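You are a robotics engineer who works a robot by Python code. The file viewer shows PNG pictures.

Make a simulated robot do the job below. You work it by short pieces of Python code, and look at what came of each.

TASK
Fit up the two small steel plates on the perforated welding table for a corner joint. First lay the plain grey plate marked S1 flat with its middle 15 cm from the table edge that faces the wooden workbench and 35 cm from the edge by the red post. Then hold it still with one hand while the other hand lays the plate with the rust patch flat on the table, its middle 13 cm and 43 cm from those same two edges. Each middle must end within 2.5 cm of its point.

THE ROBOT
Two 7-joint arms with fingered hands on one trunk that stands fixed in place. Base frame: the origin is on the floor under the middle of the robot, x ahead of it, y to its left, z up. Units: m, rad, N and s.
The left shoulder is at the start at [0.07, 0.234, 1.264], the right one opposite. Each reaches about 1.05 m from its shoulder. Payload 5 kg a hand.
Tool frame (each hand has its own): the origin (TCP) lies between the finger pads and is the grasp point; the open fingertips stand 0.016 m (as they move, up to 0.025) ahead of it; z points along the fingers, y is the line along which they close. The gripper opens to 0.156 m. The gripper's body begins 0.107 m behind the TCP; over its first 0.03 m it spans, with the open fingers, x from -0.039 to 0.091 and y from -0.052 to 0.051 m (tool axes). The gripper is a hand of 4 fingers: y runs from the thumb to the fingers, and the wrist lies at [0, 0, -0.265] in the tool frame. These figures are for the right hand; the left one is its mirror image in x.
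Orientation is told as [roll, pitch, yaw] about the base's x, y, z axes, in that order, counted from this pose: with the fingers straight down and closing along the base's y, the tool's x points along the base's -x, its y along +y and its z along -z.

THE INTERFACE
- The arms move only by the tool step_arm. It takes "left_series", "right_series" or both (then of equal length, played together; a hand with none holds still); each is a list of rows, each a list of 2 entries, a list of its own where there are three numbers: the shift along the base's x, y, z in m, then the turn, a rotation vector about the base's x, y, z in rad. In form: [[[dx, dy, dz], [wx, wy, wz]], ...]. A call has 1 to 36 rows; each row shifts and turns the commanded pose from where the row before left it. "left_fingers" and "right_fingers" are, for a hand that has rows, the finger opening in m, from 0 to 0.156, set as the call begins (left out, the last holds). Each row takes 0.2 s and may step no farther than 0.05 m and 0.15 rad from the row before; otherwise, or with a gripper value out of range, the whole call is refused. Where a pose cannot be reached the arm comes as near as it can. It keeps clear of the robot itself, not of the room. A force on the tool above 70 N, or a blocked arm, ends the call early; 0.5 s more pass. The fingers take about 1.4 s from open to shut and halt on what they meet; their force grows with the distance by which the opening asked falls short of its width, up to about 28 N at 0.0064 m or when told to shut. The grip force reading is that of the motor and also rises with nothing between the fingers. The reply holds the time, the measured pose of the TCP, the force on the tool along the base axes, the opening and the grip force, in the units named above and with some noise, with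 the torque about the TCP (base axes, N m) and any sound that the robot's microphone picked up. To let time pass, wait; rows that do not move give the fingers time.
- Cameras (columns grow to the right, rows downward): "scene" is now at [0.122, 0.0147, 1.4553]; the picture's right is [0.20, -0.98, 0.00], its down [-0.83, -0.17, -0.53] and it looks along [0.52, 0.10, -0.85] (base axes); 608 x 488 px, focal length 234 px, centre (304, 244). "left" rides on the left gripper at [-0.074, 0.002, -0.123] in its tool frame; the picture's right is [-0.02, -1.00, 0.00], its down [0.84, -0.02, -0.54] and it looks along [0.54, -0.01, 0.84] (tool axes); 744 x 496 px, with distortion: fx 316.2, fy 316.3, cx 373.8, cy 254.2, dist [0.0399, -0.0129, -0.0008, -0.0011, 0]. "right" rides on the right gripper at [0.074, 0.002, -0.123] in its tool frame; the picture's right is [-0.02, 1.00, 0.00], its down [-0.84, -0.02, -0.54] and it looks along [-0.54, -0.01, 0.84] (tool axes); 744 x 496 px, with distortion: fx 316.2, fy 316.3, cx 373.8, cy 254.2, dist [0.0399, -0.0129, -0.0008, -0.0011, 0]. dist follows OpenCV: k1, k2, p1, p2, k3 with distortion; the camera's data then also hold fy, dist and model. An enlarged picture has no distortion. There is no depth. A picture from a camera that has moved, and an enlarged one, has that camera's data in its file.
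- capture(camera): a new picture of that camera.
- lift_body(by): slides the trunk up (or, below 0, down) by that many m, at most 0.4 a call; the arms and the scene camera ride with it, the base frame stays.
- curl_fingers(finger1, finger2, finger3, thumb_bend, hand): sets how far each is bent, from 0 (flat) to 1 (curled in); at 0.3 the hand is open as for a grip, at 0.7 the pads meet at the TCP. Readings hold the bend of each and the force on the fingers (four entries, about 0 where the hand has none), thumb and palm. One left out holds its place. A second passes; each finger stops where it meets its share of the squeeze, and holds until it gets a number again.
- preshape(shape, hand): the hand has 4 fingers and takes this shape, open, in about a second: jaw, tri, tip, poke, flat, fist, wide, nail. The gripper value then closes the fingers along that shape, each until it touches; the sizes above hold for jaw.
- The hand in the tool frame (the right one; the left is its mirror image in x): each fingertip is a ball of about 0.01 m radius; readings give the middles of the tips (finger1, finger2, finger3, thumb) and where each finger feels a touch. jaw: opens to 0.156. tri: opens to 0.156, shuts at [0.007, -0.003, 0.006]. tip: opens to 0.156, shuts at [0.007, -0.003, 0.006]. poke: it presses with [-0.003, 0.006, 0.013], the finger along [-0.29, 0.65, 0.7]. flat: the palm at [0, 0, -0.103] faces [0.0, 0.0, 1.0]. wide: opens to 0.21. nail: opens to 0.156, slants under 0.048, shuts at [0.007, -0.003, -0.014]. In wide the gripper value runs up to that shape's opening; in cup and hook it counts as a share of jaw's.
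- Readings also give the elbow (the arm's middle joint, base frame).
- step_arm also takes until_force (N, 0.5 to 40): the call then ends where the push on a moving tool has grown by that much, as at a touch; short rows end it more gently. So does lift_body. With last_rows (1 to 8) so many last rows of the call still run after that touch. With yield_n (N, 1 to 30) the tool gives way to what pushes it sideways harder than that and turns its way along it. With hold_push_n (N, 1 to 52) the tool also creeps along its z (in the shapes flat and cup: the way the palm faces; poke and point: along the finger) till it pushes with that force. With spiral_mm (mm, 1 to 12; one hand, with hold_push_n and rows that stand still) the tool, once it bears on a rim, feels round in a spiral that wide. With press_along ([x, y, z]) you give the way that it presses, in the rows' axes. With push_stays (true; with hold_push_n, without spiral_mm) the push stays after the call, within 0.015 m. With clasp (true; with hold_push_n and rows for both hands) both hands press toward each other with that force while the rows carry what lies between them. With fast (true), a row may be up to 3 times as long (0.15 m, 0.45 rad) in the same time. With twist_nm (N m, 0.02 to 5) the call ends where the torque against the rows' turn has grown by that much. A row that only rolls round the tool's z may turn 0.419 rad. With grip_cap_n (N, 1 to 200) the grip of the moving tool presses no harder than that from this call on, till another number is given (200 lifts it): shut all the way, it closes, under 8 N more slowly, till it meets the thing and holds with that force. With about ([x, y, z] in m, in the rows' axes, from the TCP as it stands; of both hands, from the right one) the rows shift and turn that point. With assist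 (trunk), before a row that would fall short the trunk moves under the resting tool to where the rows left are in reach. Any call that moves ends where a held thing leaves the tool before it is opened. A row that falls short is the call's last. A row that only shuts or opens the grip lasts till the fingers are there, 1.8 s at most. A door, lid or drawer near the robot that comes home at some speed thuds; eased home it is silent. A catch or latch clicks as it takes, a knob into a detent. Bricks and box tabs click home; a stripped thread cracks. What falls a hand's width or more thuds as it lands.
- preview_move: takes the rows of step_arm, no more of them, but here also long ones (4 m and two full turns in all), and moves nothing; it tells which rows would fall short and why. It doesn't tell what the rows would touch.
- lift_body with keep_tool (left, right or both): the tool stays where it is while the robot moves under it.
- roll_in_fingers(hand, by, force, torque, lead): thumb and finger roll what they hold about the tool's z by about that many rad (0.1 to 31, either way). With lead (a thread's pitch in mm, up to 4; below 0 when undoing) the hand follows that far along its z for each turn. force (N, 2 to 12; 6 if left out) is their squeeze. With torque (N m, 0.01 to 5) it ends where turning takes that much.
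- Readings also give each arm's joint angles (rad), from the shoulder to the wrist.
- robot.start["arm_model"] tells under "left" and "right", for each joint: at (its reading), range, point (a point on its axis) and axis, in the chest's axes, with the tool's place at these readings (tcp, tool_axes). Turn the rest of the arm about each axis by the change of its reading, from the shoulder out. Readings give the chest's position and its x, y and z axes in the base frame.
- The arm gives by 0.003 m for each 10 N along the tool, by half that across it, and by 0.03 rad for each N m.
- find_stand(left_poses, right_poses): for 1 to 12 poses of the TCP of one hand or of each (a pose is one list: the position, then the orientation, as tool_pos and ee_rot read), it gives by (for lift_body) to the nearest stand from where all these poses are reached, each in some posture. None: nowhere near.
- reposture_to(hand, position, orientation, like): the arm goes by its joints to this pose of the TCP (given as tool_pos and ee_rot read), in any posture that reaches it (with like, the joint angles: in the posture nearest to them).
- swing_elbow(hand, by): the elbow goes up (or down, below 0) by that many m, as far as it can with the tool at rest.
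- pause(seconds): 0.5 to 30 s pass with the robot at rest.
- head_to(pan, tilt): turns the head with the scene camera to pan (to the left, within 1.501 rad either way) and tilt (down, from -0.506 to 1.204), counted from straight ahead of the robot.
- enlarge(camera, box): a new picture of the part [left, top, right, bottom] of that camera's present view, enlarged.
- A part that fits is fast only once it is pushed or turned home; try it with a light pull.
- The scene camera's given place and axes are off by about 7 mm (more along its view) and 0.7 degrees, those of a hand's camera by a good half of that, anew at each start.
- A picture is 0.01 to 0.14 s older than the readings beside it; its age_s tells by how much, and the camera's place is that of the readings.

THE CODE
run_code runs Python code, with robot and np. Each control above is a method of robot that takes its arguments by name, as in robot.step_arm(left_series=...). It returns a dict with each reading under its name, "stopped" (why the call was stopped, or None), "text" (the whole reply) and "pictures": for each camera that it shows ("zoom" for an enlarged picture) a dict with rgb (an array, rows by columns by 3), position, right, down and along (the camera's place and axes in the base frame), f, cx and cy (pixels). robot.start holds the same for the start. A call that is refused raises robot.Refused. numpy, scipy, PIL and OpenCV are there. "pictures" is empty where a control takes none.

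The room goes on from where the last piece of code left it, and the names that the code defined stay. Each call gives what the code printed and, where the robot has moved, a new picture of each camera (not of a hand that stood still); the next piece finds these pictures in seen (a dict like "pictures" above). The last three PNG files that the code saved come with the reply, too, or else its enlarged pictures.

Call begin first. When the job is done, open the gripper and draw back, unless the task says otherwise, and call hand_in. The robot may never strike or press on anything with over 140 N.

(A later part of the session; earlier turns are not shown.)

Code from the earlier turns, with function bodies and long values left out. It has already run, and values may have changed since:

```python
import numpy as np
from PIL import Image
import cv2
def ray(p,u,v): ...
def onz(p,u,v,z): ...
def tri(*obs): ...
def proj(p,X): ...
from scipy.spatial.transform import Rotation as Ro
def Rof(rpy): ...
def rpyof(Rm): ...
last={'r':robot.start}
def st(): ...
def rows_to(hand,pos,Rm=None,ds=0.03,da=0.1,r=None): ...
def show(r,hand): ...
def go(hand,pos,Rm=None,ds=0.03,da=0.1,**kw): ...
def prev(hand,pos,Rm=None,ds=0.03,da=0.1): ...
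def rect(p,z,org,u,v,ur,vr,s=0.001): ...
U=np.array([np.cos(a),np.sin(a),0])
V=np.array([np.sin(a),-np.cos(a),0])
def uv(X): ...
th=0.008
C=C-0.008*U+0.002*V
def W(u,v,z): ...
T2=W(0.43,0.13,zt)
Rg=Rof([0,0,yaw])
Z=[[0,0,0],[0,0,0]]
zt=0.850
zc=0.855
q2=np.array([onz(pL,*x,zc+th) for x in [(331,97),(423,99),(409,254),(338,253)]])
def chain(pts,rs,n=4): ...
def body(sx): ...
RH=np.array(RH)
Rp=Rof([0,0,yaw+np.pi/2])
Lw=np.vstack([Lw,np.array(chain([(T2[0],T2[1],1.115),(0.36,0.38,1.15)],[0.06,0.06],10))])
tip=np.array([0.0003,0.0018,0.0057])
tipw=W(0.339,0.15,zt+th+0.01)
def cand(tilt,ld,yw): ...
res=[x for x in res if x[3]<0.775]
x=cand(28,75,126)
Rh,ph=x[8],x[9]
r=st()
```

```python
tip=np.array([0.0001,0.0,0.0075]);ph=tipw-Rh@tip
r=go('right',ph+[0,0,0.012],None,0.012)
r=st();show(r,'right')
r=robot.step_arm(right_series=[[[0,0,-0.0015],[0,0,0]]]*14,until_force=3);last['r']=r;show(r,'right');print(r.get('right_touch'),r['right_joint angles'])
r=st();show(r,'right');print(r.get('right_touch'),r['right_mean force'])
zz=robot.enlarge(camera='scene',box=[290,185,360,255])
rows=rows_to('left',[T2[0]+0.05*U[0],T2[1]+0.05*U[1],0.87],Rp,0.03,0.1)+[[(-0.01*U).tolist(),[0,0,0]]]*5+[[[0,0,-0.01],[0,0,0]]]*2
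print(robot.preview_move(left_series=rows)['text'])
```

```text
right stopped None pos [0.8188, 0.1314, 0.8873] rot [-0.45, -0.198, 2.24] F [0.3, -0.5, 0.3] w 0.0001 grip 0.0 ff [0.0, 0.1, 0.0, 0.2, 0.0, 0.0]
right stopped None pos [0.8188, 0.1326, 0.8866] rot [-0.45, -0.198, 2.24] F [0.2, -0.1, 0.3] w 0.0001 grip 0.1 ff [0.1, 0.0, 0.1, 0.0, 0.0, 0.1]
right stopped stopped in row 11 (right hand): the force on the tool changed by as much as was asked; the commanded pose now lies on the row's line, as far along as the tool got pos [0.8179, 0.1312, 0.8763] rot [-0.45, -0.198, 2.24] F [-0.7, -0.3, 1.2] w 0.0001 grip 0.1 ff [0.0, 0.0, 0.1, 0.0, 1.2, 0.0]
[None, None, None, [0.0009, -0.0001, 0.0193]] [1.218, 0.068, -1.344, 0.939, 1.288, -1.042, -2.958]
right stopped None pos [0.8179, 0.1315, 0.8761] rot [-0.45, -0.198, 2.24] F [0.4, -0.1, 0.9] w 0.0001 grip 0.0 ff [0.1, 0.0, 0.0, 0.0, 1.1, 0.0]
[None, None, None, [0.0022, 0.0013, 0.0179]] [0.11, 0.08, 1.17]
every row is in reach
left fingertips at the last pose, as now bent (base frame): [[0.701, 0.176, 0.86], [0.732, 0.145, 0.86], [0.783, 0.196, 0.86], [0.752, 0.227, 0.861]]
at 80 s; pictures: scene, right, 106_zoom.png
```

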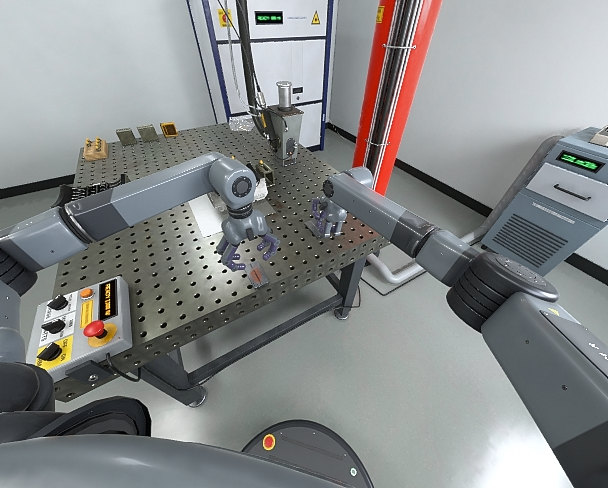

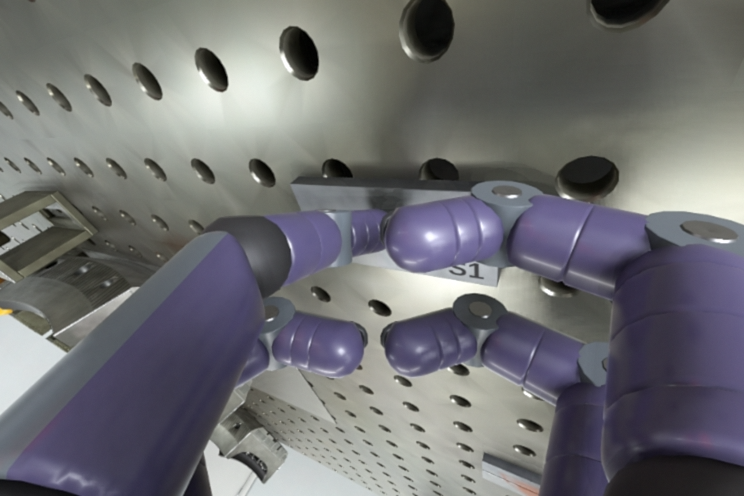

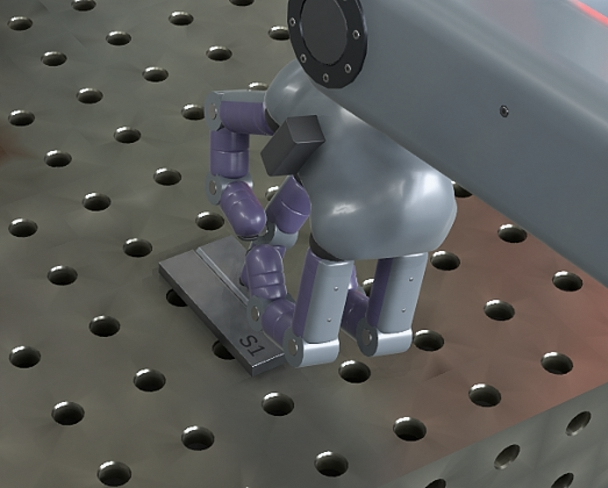

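```python
r=robot.step_arm(right_series=[Z]*8,hold_push_n=7,press_along=[0,0,-1],push_stays=True);last['r']=r;show(r,'right');print(r.get('right_touch'),r['right_fingertips'])
r=st();show(r,'right');print(r['right_mean force'])
c2=q2.mean(0)+np.array([0.0004,0.0007,0])
r=go('left',[c2[0],c2[1],0.873],Rg,ds=0.012)
r=st();show(r,'left');show(r,'right');print(r['left_fingertips'],r['right_mean force'])
p=robot.capture(camera='left')['pictures']['left']
zz=robot.enlarge(camera='left',box=[250,110,500,340])
```

```text
right stopped None pos [0.8178, 0.1309, 0.876] rot [-0.453, -0.198, 2.243] F [-2.4, -0.9, 6.5] w 0.0001 grip 0.0 ff [0.1, 0.1, 0.0, 0.1, 6.7, 0.0]
[None, None, None, [0.0019, 0.0004, 0.0193]] [[0.0218, 0.0127, -0.039], [-0.0216, 0.0125, -0.0402], [-0.0225, -0.0129, -0.0399], [-0.0004, 0.001, 0.0055]]
right stopped None pos [0.8175, 0.1313, 0.876] rot [-0.453, -0.198, 2.243] F [-1.8, -0.9, 7.4] w 0.0001 grip 0.0 ff [0.0, 0.1, 0.1, 0.0, 6.8, 0.1]
[-1.39, -1.0, 6.69]
left stopped None pos [0.5446, 0.2842, 0.8731] rot [-0.001, 0.0, 0.789] F [0.0, -0.1, -0.2] w 0.0516 grip 0.0 ff [0.0, 0.0, 0.0, 0.1, 0.1, 0.0]
left stopped None pos [0.5446, 0.2843, 0.8731] rot [-0.001, 0.0, 0.789] F [0.4, 0.6, 0.3] w 0.0516 grip 0.2 ff [0.0, 0.1, 0.0, 0.1, 0.0, 0.1]
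right stopped None pos [0.8175, 0.1312, 0.8761] rot [-0.453, -0.198, 2.243] F [-2.1, -2.2, 6.7] w 0.0001 grip 0.0 ff [0.0, 0.0, 0.1, 0.1, 7.0, 0.0]
[[-0.0214, 0.0362, -0.0098], [0.0214, 0.0363, -0.0102], [0.0216, -0.0357, -0.0102], [-0.0217, -0.0359, -0.0111]] [-2.02, -0.85, 6.94]
at 85 s; pictures: scene, left, 114_zoom.png
```

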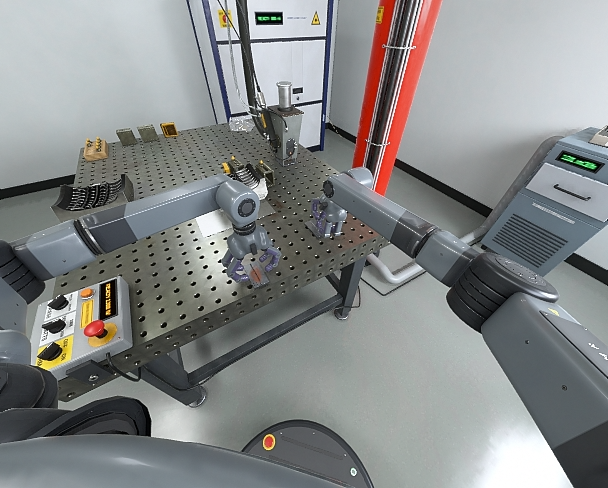

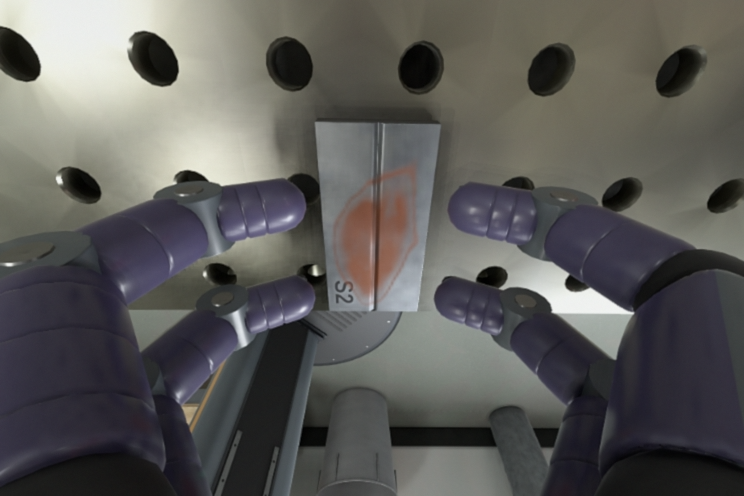

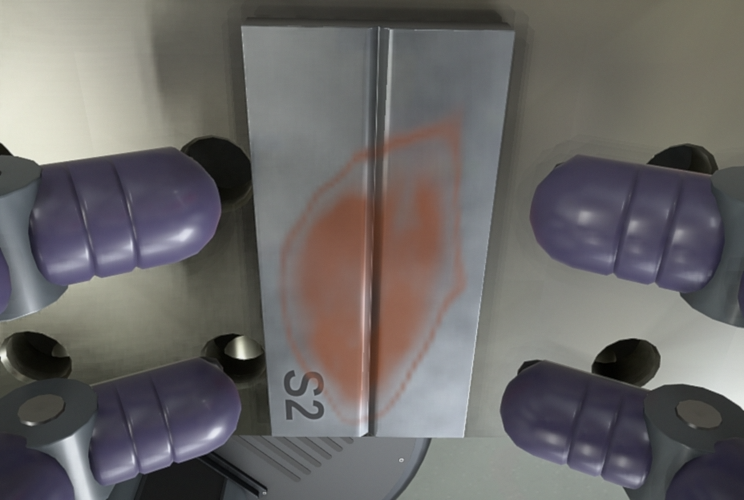

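```python
r=robot.step_arm(left_series=[[(-0.0012*V).tolist(),[0,0,0]]]+[[[0,0,-0.0015],[0,0,0]]]*19,until_force=4);last['r']=r;show(r,'left');print(r.get('left_touch'))
r=robot.step_arm(left_series=[Z]*5,hold_push_n=4);last['r']=r;show(r,'left');print(r['left_fingertips'],r.get('left_touch'))
if r['left_tool_pos'][2]<0.851:
    r=robot.step_arm(left_series=[Z]*8,left_fingers=0.0,grip_cap_n=12,hold_push_n=4);last['r']=r;show(r,'left');print(r['left_fingertips'],r.get('left_touch'))
r=st();show(r,'left');show(r,'right');print(r['left_mean force'],r['right_mean force'])
zz=robot.enlarge(camera='left',box=[250,110,500,340])
```

```text
left stopped stopped in row 20 (left hand): the force on the tool changed by as much as was asked; the commanded pose now lies on the row's line, as far along as the tool got pos [0.544, 0.285, 0.8503] rot [-0.001, 0.0, 0.789] F [-0.1, 0.6, 0.8] w 0.0527 grip 0.1 ff [0.5, 0.0, 0.0, 0.0, 0.7, 0.0]
[[-0.0251, 0.0308, -0.0003], None, None, [-0.0217, -0.0324, -0.0002]]
left stopped None pos [0.5444, 0.2829, 0.8499] rot [-0.003, -0.003, 0.787] F [1.1, -0.8, 2.6] w 0.0517 grip 0.1 ff [0.1, 0.0, 0.0, 0.0, 3.2, 0.0]
[[-0.022, 0.0345, -0.0105], [0.0224, 0.0357, -0.0117], [0.0223, -0.0364, -0.0111], [-0.0215, -0.035, -0.0097]] [None, None, None, [-0.0221, -0.0316, 0.0]]
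left stopped None pos [0.5433, 0.2826, 0.8467] rot [-0.001, -0.003, 0.787] F [-1.3, -0.6, 3.2] w 0.0427 grip 12.2 ff [8.2, 7.5, 7.6, 0.1, 8.3, 0.0]
[[-0.0225, 0.0306, -0.0131], [0.0223, 0.0306, -0.0128], [0.0219, -0.032, -0.0133], [-0.0217, -0.0318, -0.0121]] [[-0.0218, 0.0249, -0.0097], [0.0225, 0.0257, -0.0097], [0.0219, -0.025, -0.0092], [-0.0218, -0.0252, -0.0089]]
left stopped None pos [0.5433, 0.2825, 0.8467] rot [-0.001, -0.003, 0.787] F [-1.4, 0.5, 4.7] w 0.0427 grip 12.2 ff [8.6, 7.7, 7.5, 0.0, 8.2, 0.1]
right stopped None pos [0.8194, 0.1314, 0.8751] rot [-0.453, -0.198, 2.241] F [-1.0, -1.9, 6.8] w 0.0001 grip 0.0 ff [0.1, 0.1, 0.0, 0.0, 7.0, 0.0]
[-0.66, -0.16, 3.94] [-1.11, -1.11, 6.93]
at 93 s; pictures: scene, left, 120_zoom.png
```

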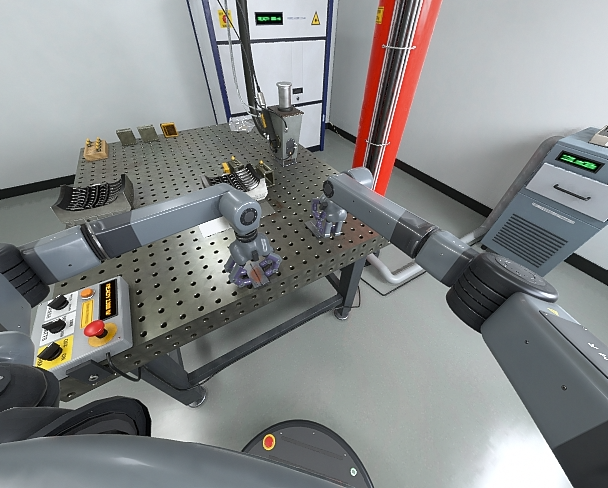

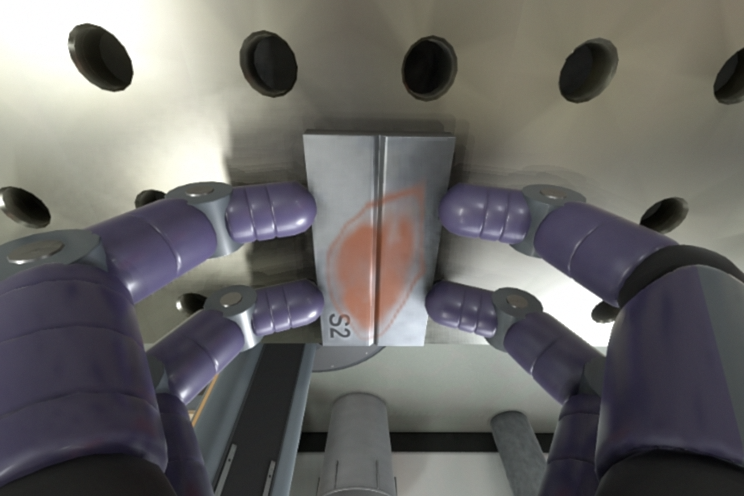

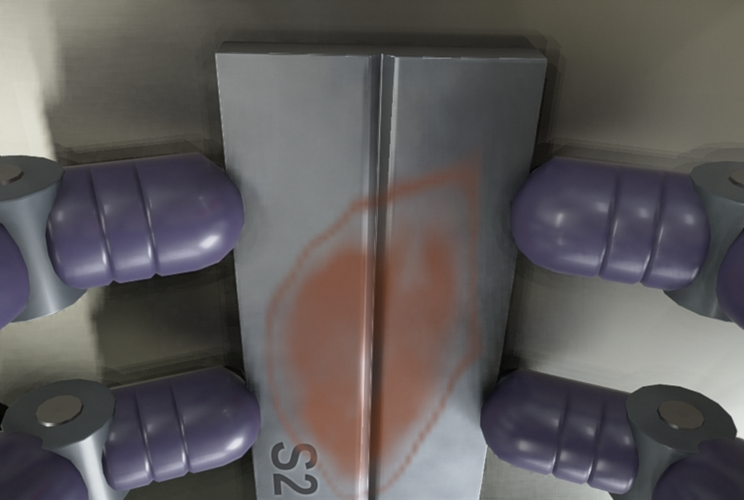

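```python
r=robot.step_arm(left_series=[[[0,0,0.002],[0,0,0]]]*5+[Z]*3);last['r']=r;show(r,'left')
r=robot.pause(seconds=1.0);last['r']=r;show(r,'left');print(r.get('left_touch'),r['left_mean force'])
if r['left_mean force'][2]<-2.4 and r['left_gripper_width']>0.036:
    r=robot.step_arm(left_series=[[[0,0,0.002],[0,0,0]]]*5);last['r']=r;show(r,'left')
    r=go('left',W(0.58,0.13,0.864),None,ds=0.006)
    r=st();show(r,'left');show(r,'right');print(r.get('left_touch'),r['left_mean force'],r['right_mean force'],r['left_joint angles'])
```

```text
left stopped None pos [0.5439, 0.2841, 0.8548] rot [0.0, 0.0, 0.787] F [0.0, -0.3, -2.4] w 0.0401 grip 11.8 ff [5.7, 5.6, 5.6, 0.1, 5.8, 0.0]
left stopped None pos [0.5439, 0.284, 0.8547] rot [0.0, 0.0, 0.787] F [-0.4, -0.3, -3.4] w 0.0401 grip 12.0 ff [5.6, 5.6, 5.6, 0.0, 5.7, 0.0]
[[-0.0208, 0.0249, -0.0045], [0.0235, 0.0255, -0.0041], [0.0208, -0.0248, -0.0027], [-0.0227, -0.0247, -0.0036]] [0.07, 0.14, -2.76]
left stopped None pos [0.5442, 0.2836, 0.8658] rot [0.0, 0.0, 0.787] F [0.7, -0.8, -3.9] w 0.0397 grip 11.8 ff [6.7, 6.0, 5.5, 0.1, 7.1, 0.0]
left stopped None pos [0.6375, 0.2903, 0.8646] rot [0.002, 0.001, 0.787] F [0.1, 0.9, -2.8] w 0.0397 grip 12.1 ff [6.7, 5.9, 5.4, 0.0, 7.0, 0.0]
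left stopped None pos [0.6371, 0.2904, 0.8644] rot [0.0, 0.0, 0.787] F [0.8, 0.4, -3.4] w 0.0397 grip 12.0 ff [6.6, 6.0, 5.5, 0.1, 7.1, 0.0]
right stopped None pos [0.8174, 0.1313, 0.8746] rot [-0.453, -0.2, 2.243] F [-1.4, -0.3, 7.4] w 0.0001 grip 0.0 ff [0.0, 0.0, 0.1, 0.0, 7.9, 0.0]
[[-0.0216, 0.025, -0.0036], [0.0237, 0.0252, -0.0041], [0.0224, -0.0249, -0.0037], [-0.023, -0.0253, -0.0032]] [-0.26, 0.28, -3.08] [-1.27, -0.8, 7.23] [0.962, 0.937, -1.037, 1.457, -1.916, 1.552, -0.356]
at 101 s; pictures: scene, left
```

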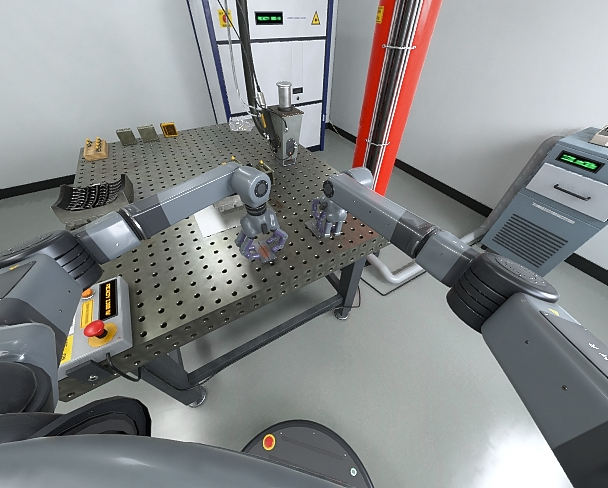

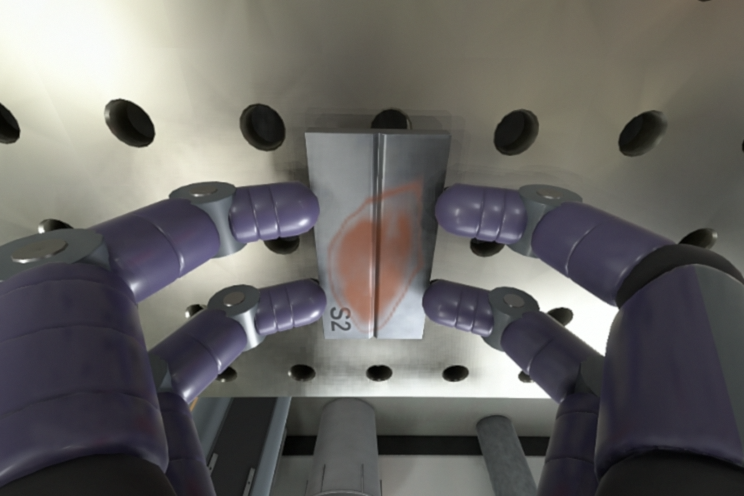

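```python
r=go('left',W(0.58,0.13,0.865),Rp,ds=0.006,da=0.06)
r=st();show(r,'left');print(r['left_mean force'])
if r['left_gripper_width']>0.036:
    r=go('left',W(0.48,0.128,0.865),Rp,ds=0.006)
r=st();show(r,'left');show(r,'right');print(r.get('left_touch'),r['left_mean force'],r['right_mean force'],r['left_joint angles'])
zz=robot.enlarge(camera='scene',box=[250,140,380,270])
```

```text
left stopped None pos [0.6374, 0.2917, 0.8632] rot [0.0, 0.002, 2.361] F [0.1, 0.2, -2.7] w 0.0395 grip 11.8 ff [7.0, 6.9, 6.4, 0.1, 7.2, 0.0]
left stopped None pos [0.6373, 0.2917, 0.8631] rot [0.0, 0.004, 2.36] F [-0.6, 0.1, -2.4] w 0.0395 grip 12.4 ff [7.1, 6.9, 6.5, 0.0, 7.2, 0.1]
[0.27, -0.06, -2.83]
left stopped None pos [0.705, 0.2183, 0.8666] rot [0.0, 0.002, 2.36] F [0.0, 0.5, -2.5] w 0.0395 grip 11.8 ff [6.8, 6.9, 6.2, 0.0, 7.2, 0.0]
left stopped None pos [0.7047, 0.2183, 0.8666] rot [0.0, 0.004, 2.36] F [-0.5, -0.1, -2.7] w 0.0395 grip 11.6 ff [6.9, 6.9, 6.2, 0.0, 7.2, 0.1]
right stopped None pos [0.8187, 0.1325, 0.874] rot [-0.453, -0.198, 2.241] F [-1.0, -0.5, 6.7] w 0.0001 grip 0.0 ff [0.0, 0.1, 0.1, 0.0, 7.5, 0.0]
[[-0.0226, 0.0262, -0.0027], [0.0215, 0.0257, -0.0028], [0.022, -0.0251, -0.003], [-0.0221, -0.0253, -0.0036]] [-0.05, -0.08, -2.95] [-0.64, -1.28, 7.26] [1.016, 0.646, -0.974, 1.201, -2.061, 1.616, 1.199]
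at 112 s; pictures: scene, left, 132_zoom.png
```

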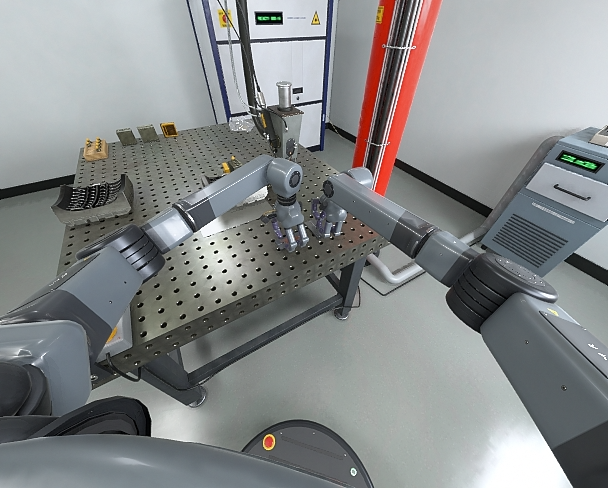

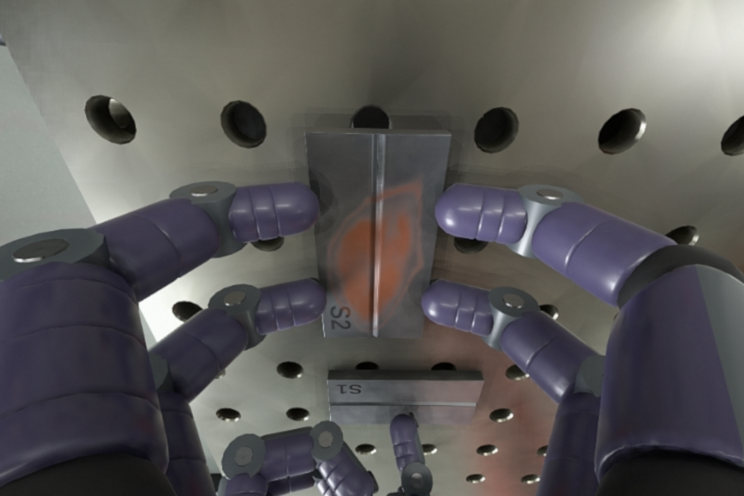

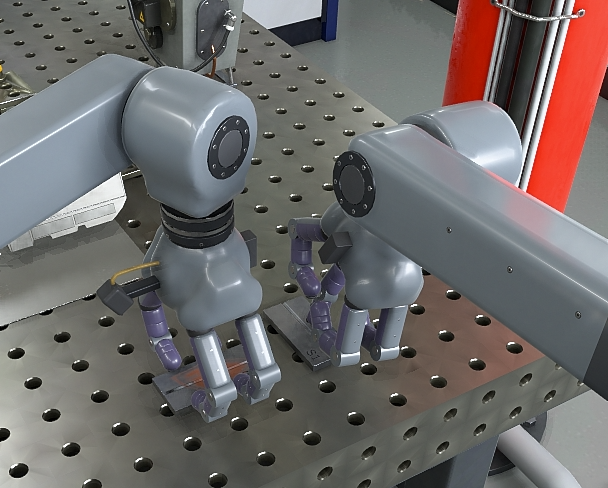

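```python
def meas():
    p=robot.capture(camera='left')['pictures']['left']
    return p
p=seen['left'];ztcp=last['r']['left_tool_pos'][2]
for zz_ in (0.854,0.855,0.856):
    print(zz_,[uv(onz(p,*x,zz_)) for x in [(110,119),(243,124),(496,130),(622,131),(289,370),(297,414),(501,415)]])
for dz in (0.009,0.011,0.013):
    qq=np.array([uv(onz(p,*x,ztcp+dz)) for x in [(305,132),(451,134),(422,338),(325,338)]]);print(dz,qq.mean(0),qq.ravel())
print('S1',[uv(onz(p,*x,zc+th)) for x in [(328,380),(484,381),(473,421),(331,421)]])
print('tcp',uv(last['r']['left_tool_pos']))
```

```text
0.854 [array([0.5274, 0.0223]), array([0.5274, 0.0737]), array([0.5275, 0.1756]), array([0.5277, 0.2262]), array([0.3727, 0.0728]), array([0.3212, 0.0728]), array([0.3235, 0.2267])]
0.855 [array([0.5276, 0.0231]), array([0.5276, 0.074 ]), array([0.5277, 0.1753]), array([0.5279, 0.2254]), array([0.3741, 0.0732]), array([0.3229, 0.0732]), array([0.3252, 0.226 ])]
0.856 [array([0.5278, 0.0239]), array([0.5278, 0.0744]), array([0.5279, 0.1749]), array([0.5281, 0.2247]), array([0.3754, 0.0736]), array([0.3247, 0.0735]), array([0.3269, 0.2252])]
0.009 [0.4793 0.1278] [0.5299 0.1024 0.5304 0.1525 0.4289 0.1533 0.4279 0.1029]
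0.011 [0.4806 0.1277] [0.5303 0.1028 0.5308 0.1521 0.4311 0.1528 0.4301 0.1032]
0.013 [0.4819 0.1277] [0.5308 0.1032 0.5312 0.1516 0.4333 0.1523 0.4323 0.1036]
S1 [array([0.3751, 0.1   ]), array([0.3765, 0.2002]), array([0.3306, 0.2018]), array([0.3281, 0.0997])]
tcp [0.4801 0.1263]
at 112 s; pictures: none, as the robot has not moved
```

```python
d=-0.048*U+0.001*V+np.array([0,0,-0.004])
r=robot.step_arm(left_series=[[(d/12).tolist(),[0,0,0]]]*12,until_force=5);last['r']=r;show(r,'left')
r=st();show(r,'left');show(r,'right');print(uv(r['left_tool_pos']),r['left_mean force'],r['right_mean force'])
zz=robot.enlarge(camera='scene',box=[265,160,365,265])
zl3=robot.enlarge(camera='left',box=[270,290,510,450])['pictures']['zoom']
```

```text
left stopped None pos [0.7399, 0.1836, 0.8617] rot [0.0, 0.002, 2.36] F [0.2, 0.1, -3.2] w 0.0395 grip 12.0 ff [5.7, 7.2, 6.7, 0.0, 6.0, 0.0]
left stopped None pos [0.7397, 0.1839, 0.8616] rot [0.0, 0.002, 2.36] F [0.2, -0.1, -2.0] w 0.0395 grip 12.2 ff [5.7, 7.1, 6.8, 0.1, 5.9, 0.0]
right stopped None pos [0.8187, 0.1308, 0.8758] rot [-0.453, -0.2, 2.243] F [-1.3, -0.7, 6.5] w 0.0001 grip 0.0 ff [0.1, 0.1, 0.0, 0.0, 6.2, 0.0]
[0.431  0.1265] [0.05, -0.37, -2.63] [-0.47, -0.91, 6.67]
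at 116 s; pictures: scene, left, 136_zoom.png, 137_zoom.png
```

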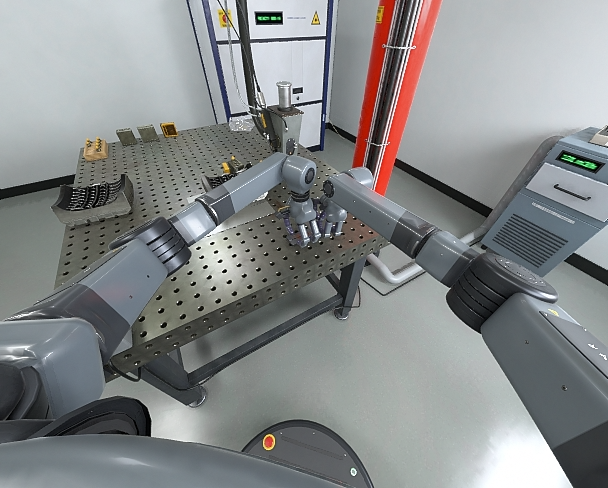

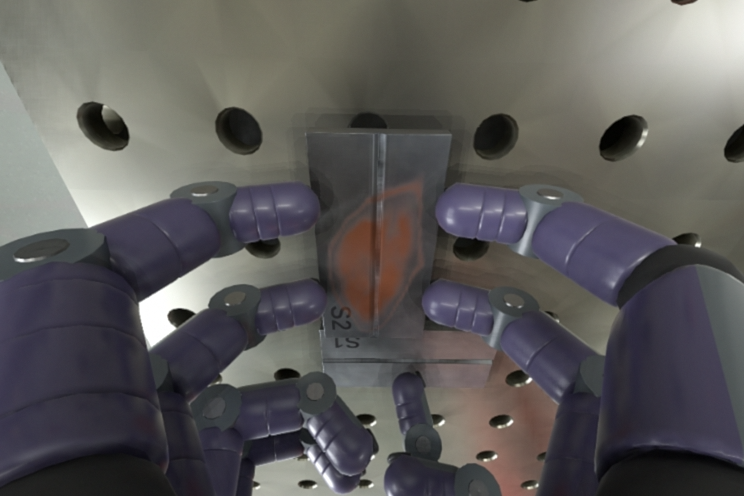

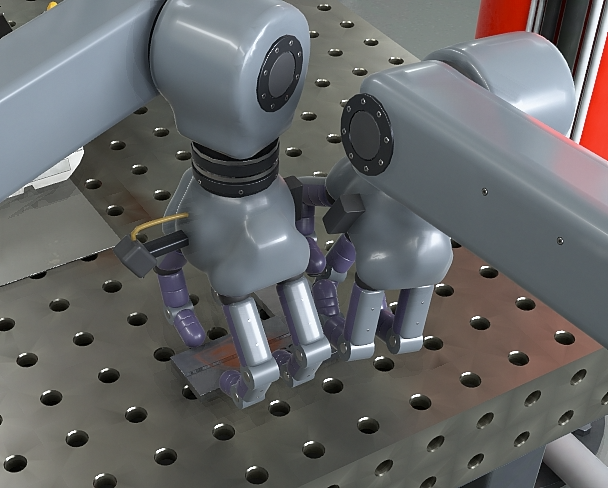

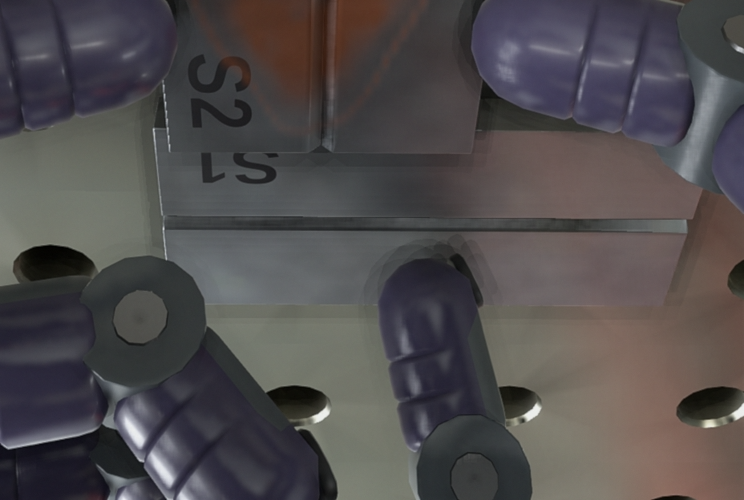

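```python
r=robot.step_arm(left_series=[[[0,0,-0.001],[0,0,0]]]*14,until_force=4);last['r']=r;show(r,'left')
r=st();show(r,'left');show(r,'right');print(uv(r['left_tool_pos']),r['left_mean force'],r['right_mean force'],r['left_wrist_torque'],r.get('left_touch'))
zl3=robot.enlarge(camera='left',box=[270,290,510,450])['pictures']['zoom']
zz=robot.enlarge(camera='scene',box=[280,205,345,260])
```

```text
left stopped stopped in row 12 (left hand): the force on the tool changed by as much as was asked; the commanded pose now lies on the row's line, as far along as the tool got pos [0.7386, 0.1835, 0.8522] rot [-0.002, 0.004, 2.36] F [0.4, -0.1, -0.5] w 0.0393 grip 12.3 ff [5.8, 7.6, 7.2, 0.1, 6.4, 0.1]
left stopped None pos [0.7386, 0.1835, 0.8522] rot [-0.002, 0.004, 2.36] F [1.0, -0.2, -1.0] w 0.0393 grip 12.0 ff [5.7, 7.6, 7.3, 0.0, 6.5, 0.0]
right stopped None pos [0.8187, 0.1314, 0.8754] rot [-0.452, -0.198, 2.242] F [0.5, -0.6, 6.8] w 0.0001 grip 0.0 ff [0.0, 0.1, 0.1, 0.0, 6.5, 0.1]
[0.4315 0.1254] [0.57, 0.01, -0.67] [-0.69, -0.4, 6.23] [0.02, -0.06, 0.0] [[-0.0224, 0.0255, -0.0031], [0.0219, 0.0251, -0.0031], [0.0224, -0.0251, -0.0031], [-0.0223, -0.0247, -0.0028]]
at 119 s; pictures: scene, left, 141_zoom.png, 142_zoom.png
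```

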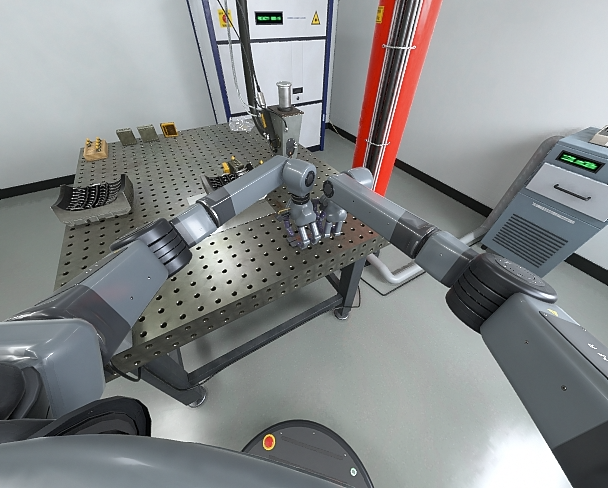

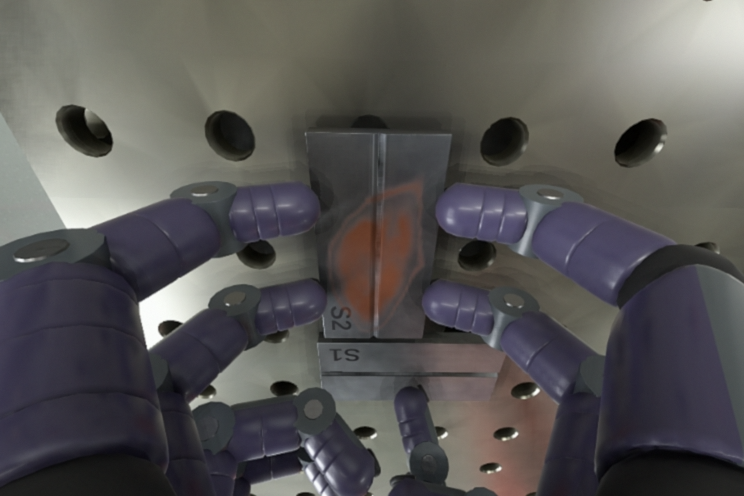

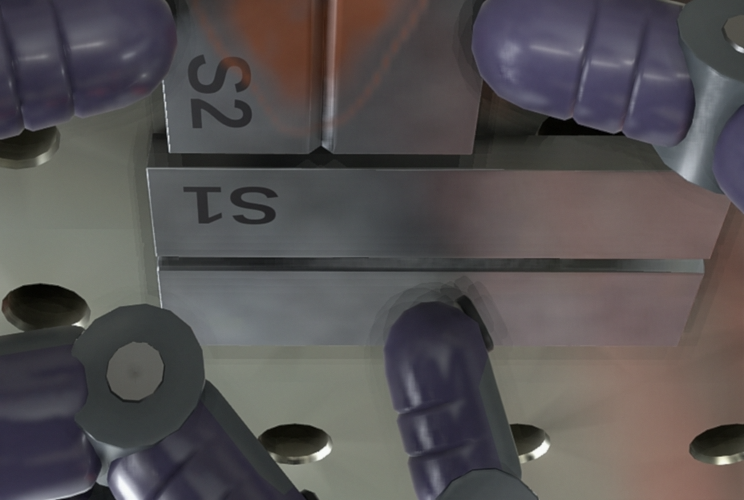

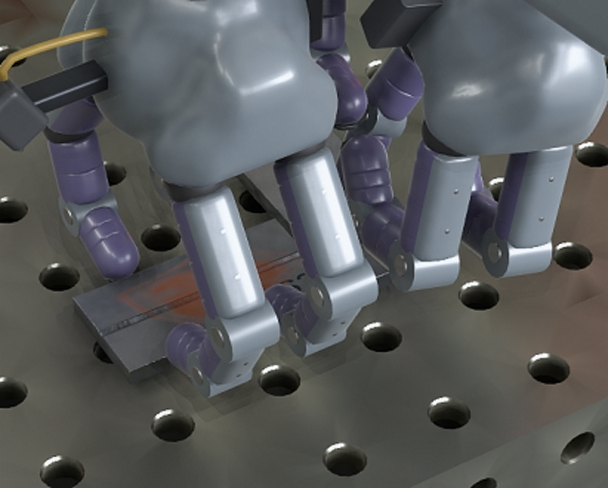

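```python
r=robot.step_arm(left_series=[[[0,0,-0.0008],[0,0,0]],Z,Z]);last['r']=r;show(r,'left')
r=robot.step_arm(left_series=[Z]*5,left_fingers=0.052);last['r']=r;show(r,'left');print(r.get('left_touch'))
r=robot.pause(seconds=1.0)
r=robot.step_arm(left_series=[[[0,0,0.004],[0,0,0]]]*6+[[(0.008*U+np.array([0,0,0.012])).tolist(),[0,0,0]]]*8);last['r']=r;show(r,'left')
r=robot.pause(seconds=1.0);last['r']=r;show(r,'right');print(r['right_mean force'])
zz=robot.enlarge(camera='scene',box=[280,205,345,260])
```

```text
left stopped None pos [0.739, 0.1837, 0.8522] rot [-0.002, 0.004, 2.36] F [0.0, -0.4, -1.4] w 0.0393 grip 12.3 ff [5.9, 7.8, 7.2, 0.1, 6.1, 0.1]
left stopped None pos [0.7402, 0.1837, 0.8519] rot [0.0, 0.004, 2.36] F [0.0, 0.1, 0.4] w 0.0526 grip 0.0 ff [0.0, 0.0, 0.0, 0.0, 0.1, 0.1]
None
left stopped None pos [0.6935, 0.2296, 0.972] rot [-0.001, -0.001, 2.36] F [-0.2, 0.2, 0.4] w 0.0526 grip 0.1 ff [0.0, 0.0, 0.1, 0.0, 0.0, 0.1]
right stopped None pos [0.8181, 0.1317, 0.875] rot [-0.455, -0.197, 2.24] F [-0.3, -0.8, 6.3] w 0.0001 grip 0.1 ff [0.1, 0.0, 0.0, 0.0, 7.1, 0.0]
[-0.75, -1.14, 6.67]
at 127 s; pictures: scene, left, 149_zoom.png
```

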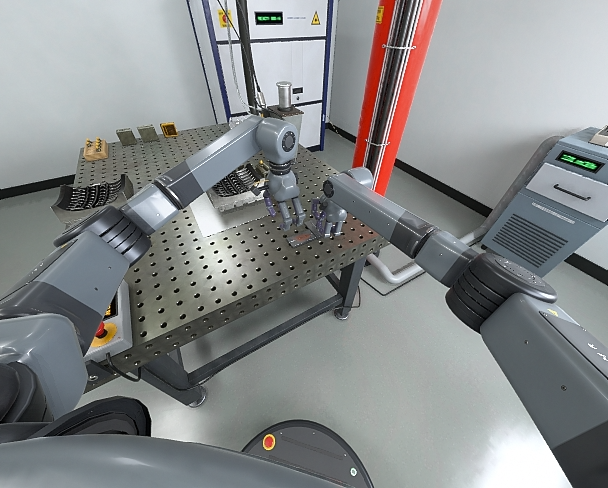

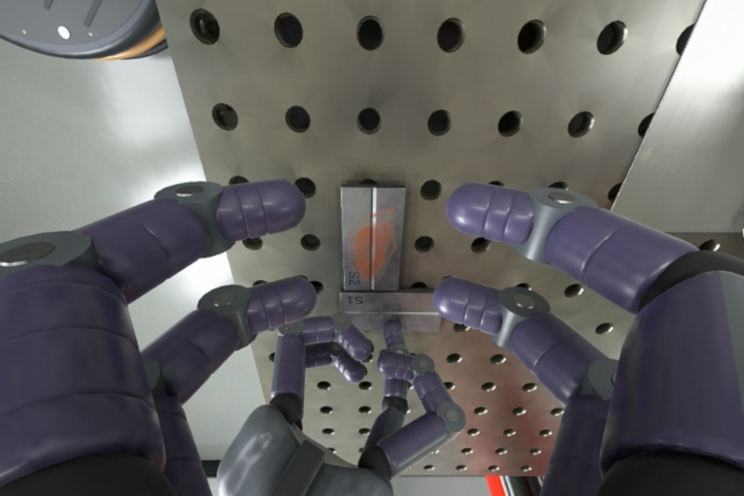

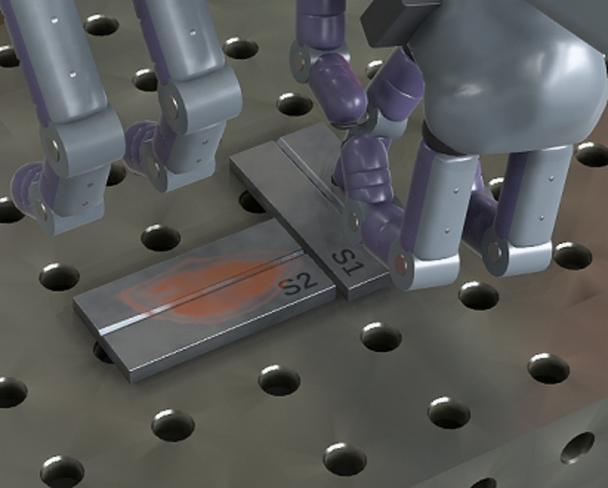

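```python
r=robot.step_arm(right_series=[[[0,0,0.003],[0,0,0]]]*4+[[[0,-0.004,0.012],[0,0,0]]]*7);last['r']=r;show(r,'right')
st()
r=go('right',[0.74,-0.11,1.10],Rof([0,0,0.6]),0.025,0.09)
r=robot.preshape(shape='jaw',hand='right');last['r']=r
r=go('left',W(0.50,0.13,1.06),Rp,0.025)
r=robot.preshape(shape='jaw',hand='left');last['r']=r
r=st();show(r,'left');show(r,'right')
pF=robot.capture(camera='left')['pictures']['left']
zf=robot.enlarge(camera='left',box=[255,110,495,270])['pictures']['zoom']
zs=robot.enlarge(camera='scene',box=[260,165,420,293])['pictures']['zoom']
```

```text
right stopped None pos [0.8175, 0.1032, 0.967] rot [-0.453, -0.199, 2.241] F [-0.2, 0.8, -0.6] w 0.0001 grip 0.0 ff [0.1, 0.0, 0.1, 0.1, 0.0, 0.0]
right stopped None pos [0.7406, -0.1123, 1.1008] rot [0.002, 0.002, 0.601] F [0.4, 0.0, 0.4] w 0.0001 grip 0.0 ff [0.0, 0.0, 0.0, 0.1, 0.0, 0.0]
left stopped None pos [0.6924, 0.2321, 1.06] rot [0.0, 0.002, 2.366] F [-0.3, -0.4, 0.0] w 0.0526 grip 0.1 ff [0.0, 0.0, 0.1, 0.1, 0.1, 0.0]
left stopped None pos [0.6923, 0.2322, 1.06] rot [0.0, 0.002, 2.366] F [0.1, 0.7, -0.2] w 0.156 grip 0.1 ff [0.0, 0.1, 0.1, 0.0, 0.0, 0.0]
right stopped None pos [0.741, -0.1119, 1.1003] rot [0.002, 0.001, 0.601] F [-0.1, -0.1, -0.6] w 0.1554 grip 0.0 ff [0.1, 0.0, 0.0, 0.0, 0.0, 0.0]
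at 139 s; pictures: scene, right, left, 159_zoom.png, 160_zoom.png
```

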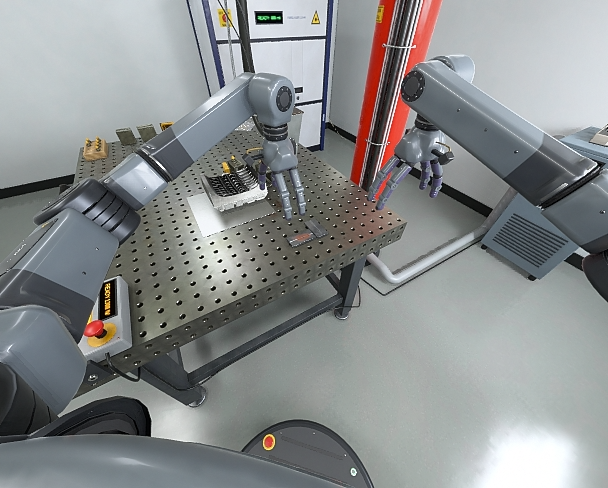

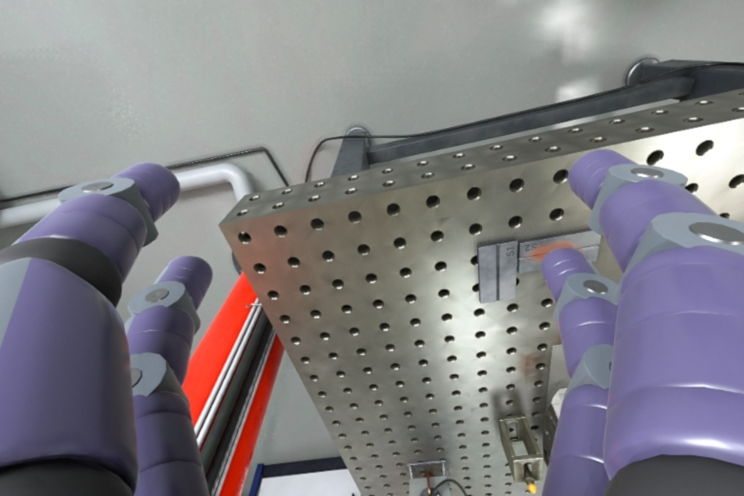

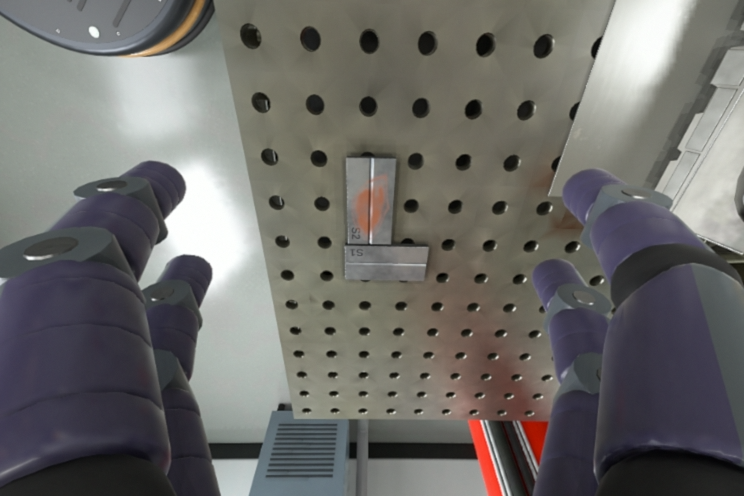

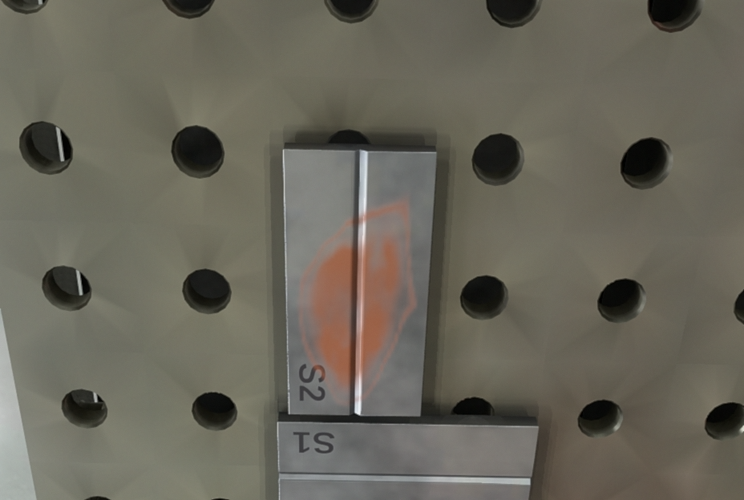

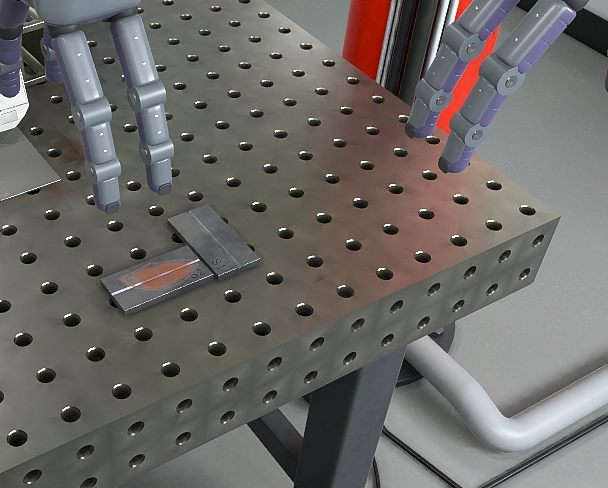

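```python
f=lambda px,z:np.array([onz(pF,*x,z)[:2] for x in px])
near=f([(222,50),(250,190),(294,418)],zc);right=f([(294,418),(420,419),(545,420)],zc)
def dist(P,line):
    m=line.mean(0);d=np.linalg.svd(line-m)[2][0];e=P-m;return abs(e[0]*d[1]-e[1]*d[0])
a1=f([(345,245),(428,246),(424,280),(344,279)],zc+th).mean(0)
a2=f([(346,158),(396,159),(391,243),(348,243)],zc+th).mean(0)
print('S1',dist(a1,near),dist(a1,right));print('S2',dist(a2,near),dist(a2,right))
im=rect(pF,zc,C,U,V,(-0.05,0.65),(-0.05,0.30)).copy()
for q in [(0.35,0.15),(0.43,0.13)]: cv2.circle(im,(int((0.65-q[0])*1000),int((0.30-q[1])*1000)),25,(0,255,0),1)
Image.fromarray(im).save('final.png')
```

```text
S1 0.1506895418652792 0.3536934386318237
S2 0.13048025127441631 0.4319154920586546
at 139 s; pictures: final.png
```

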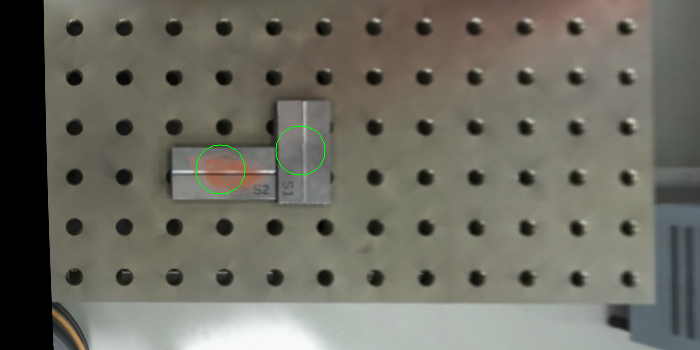

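Request:
hand_in()

```text
Handed in.
```

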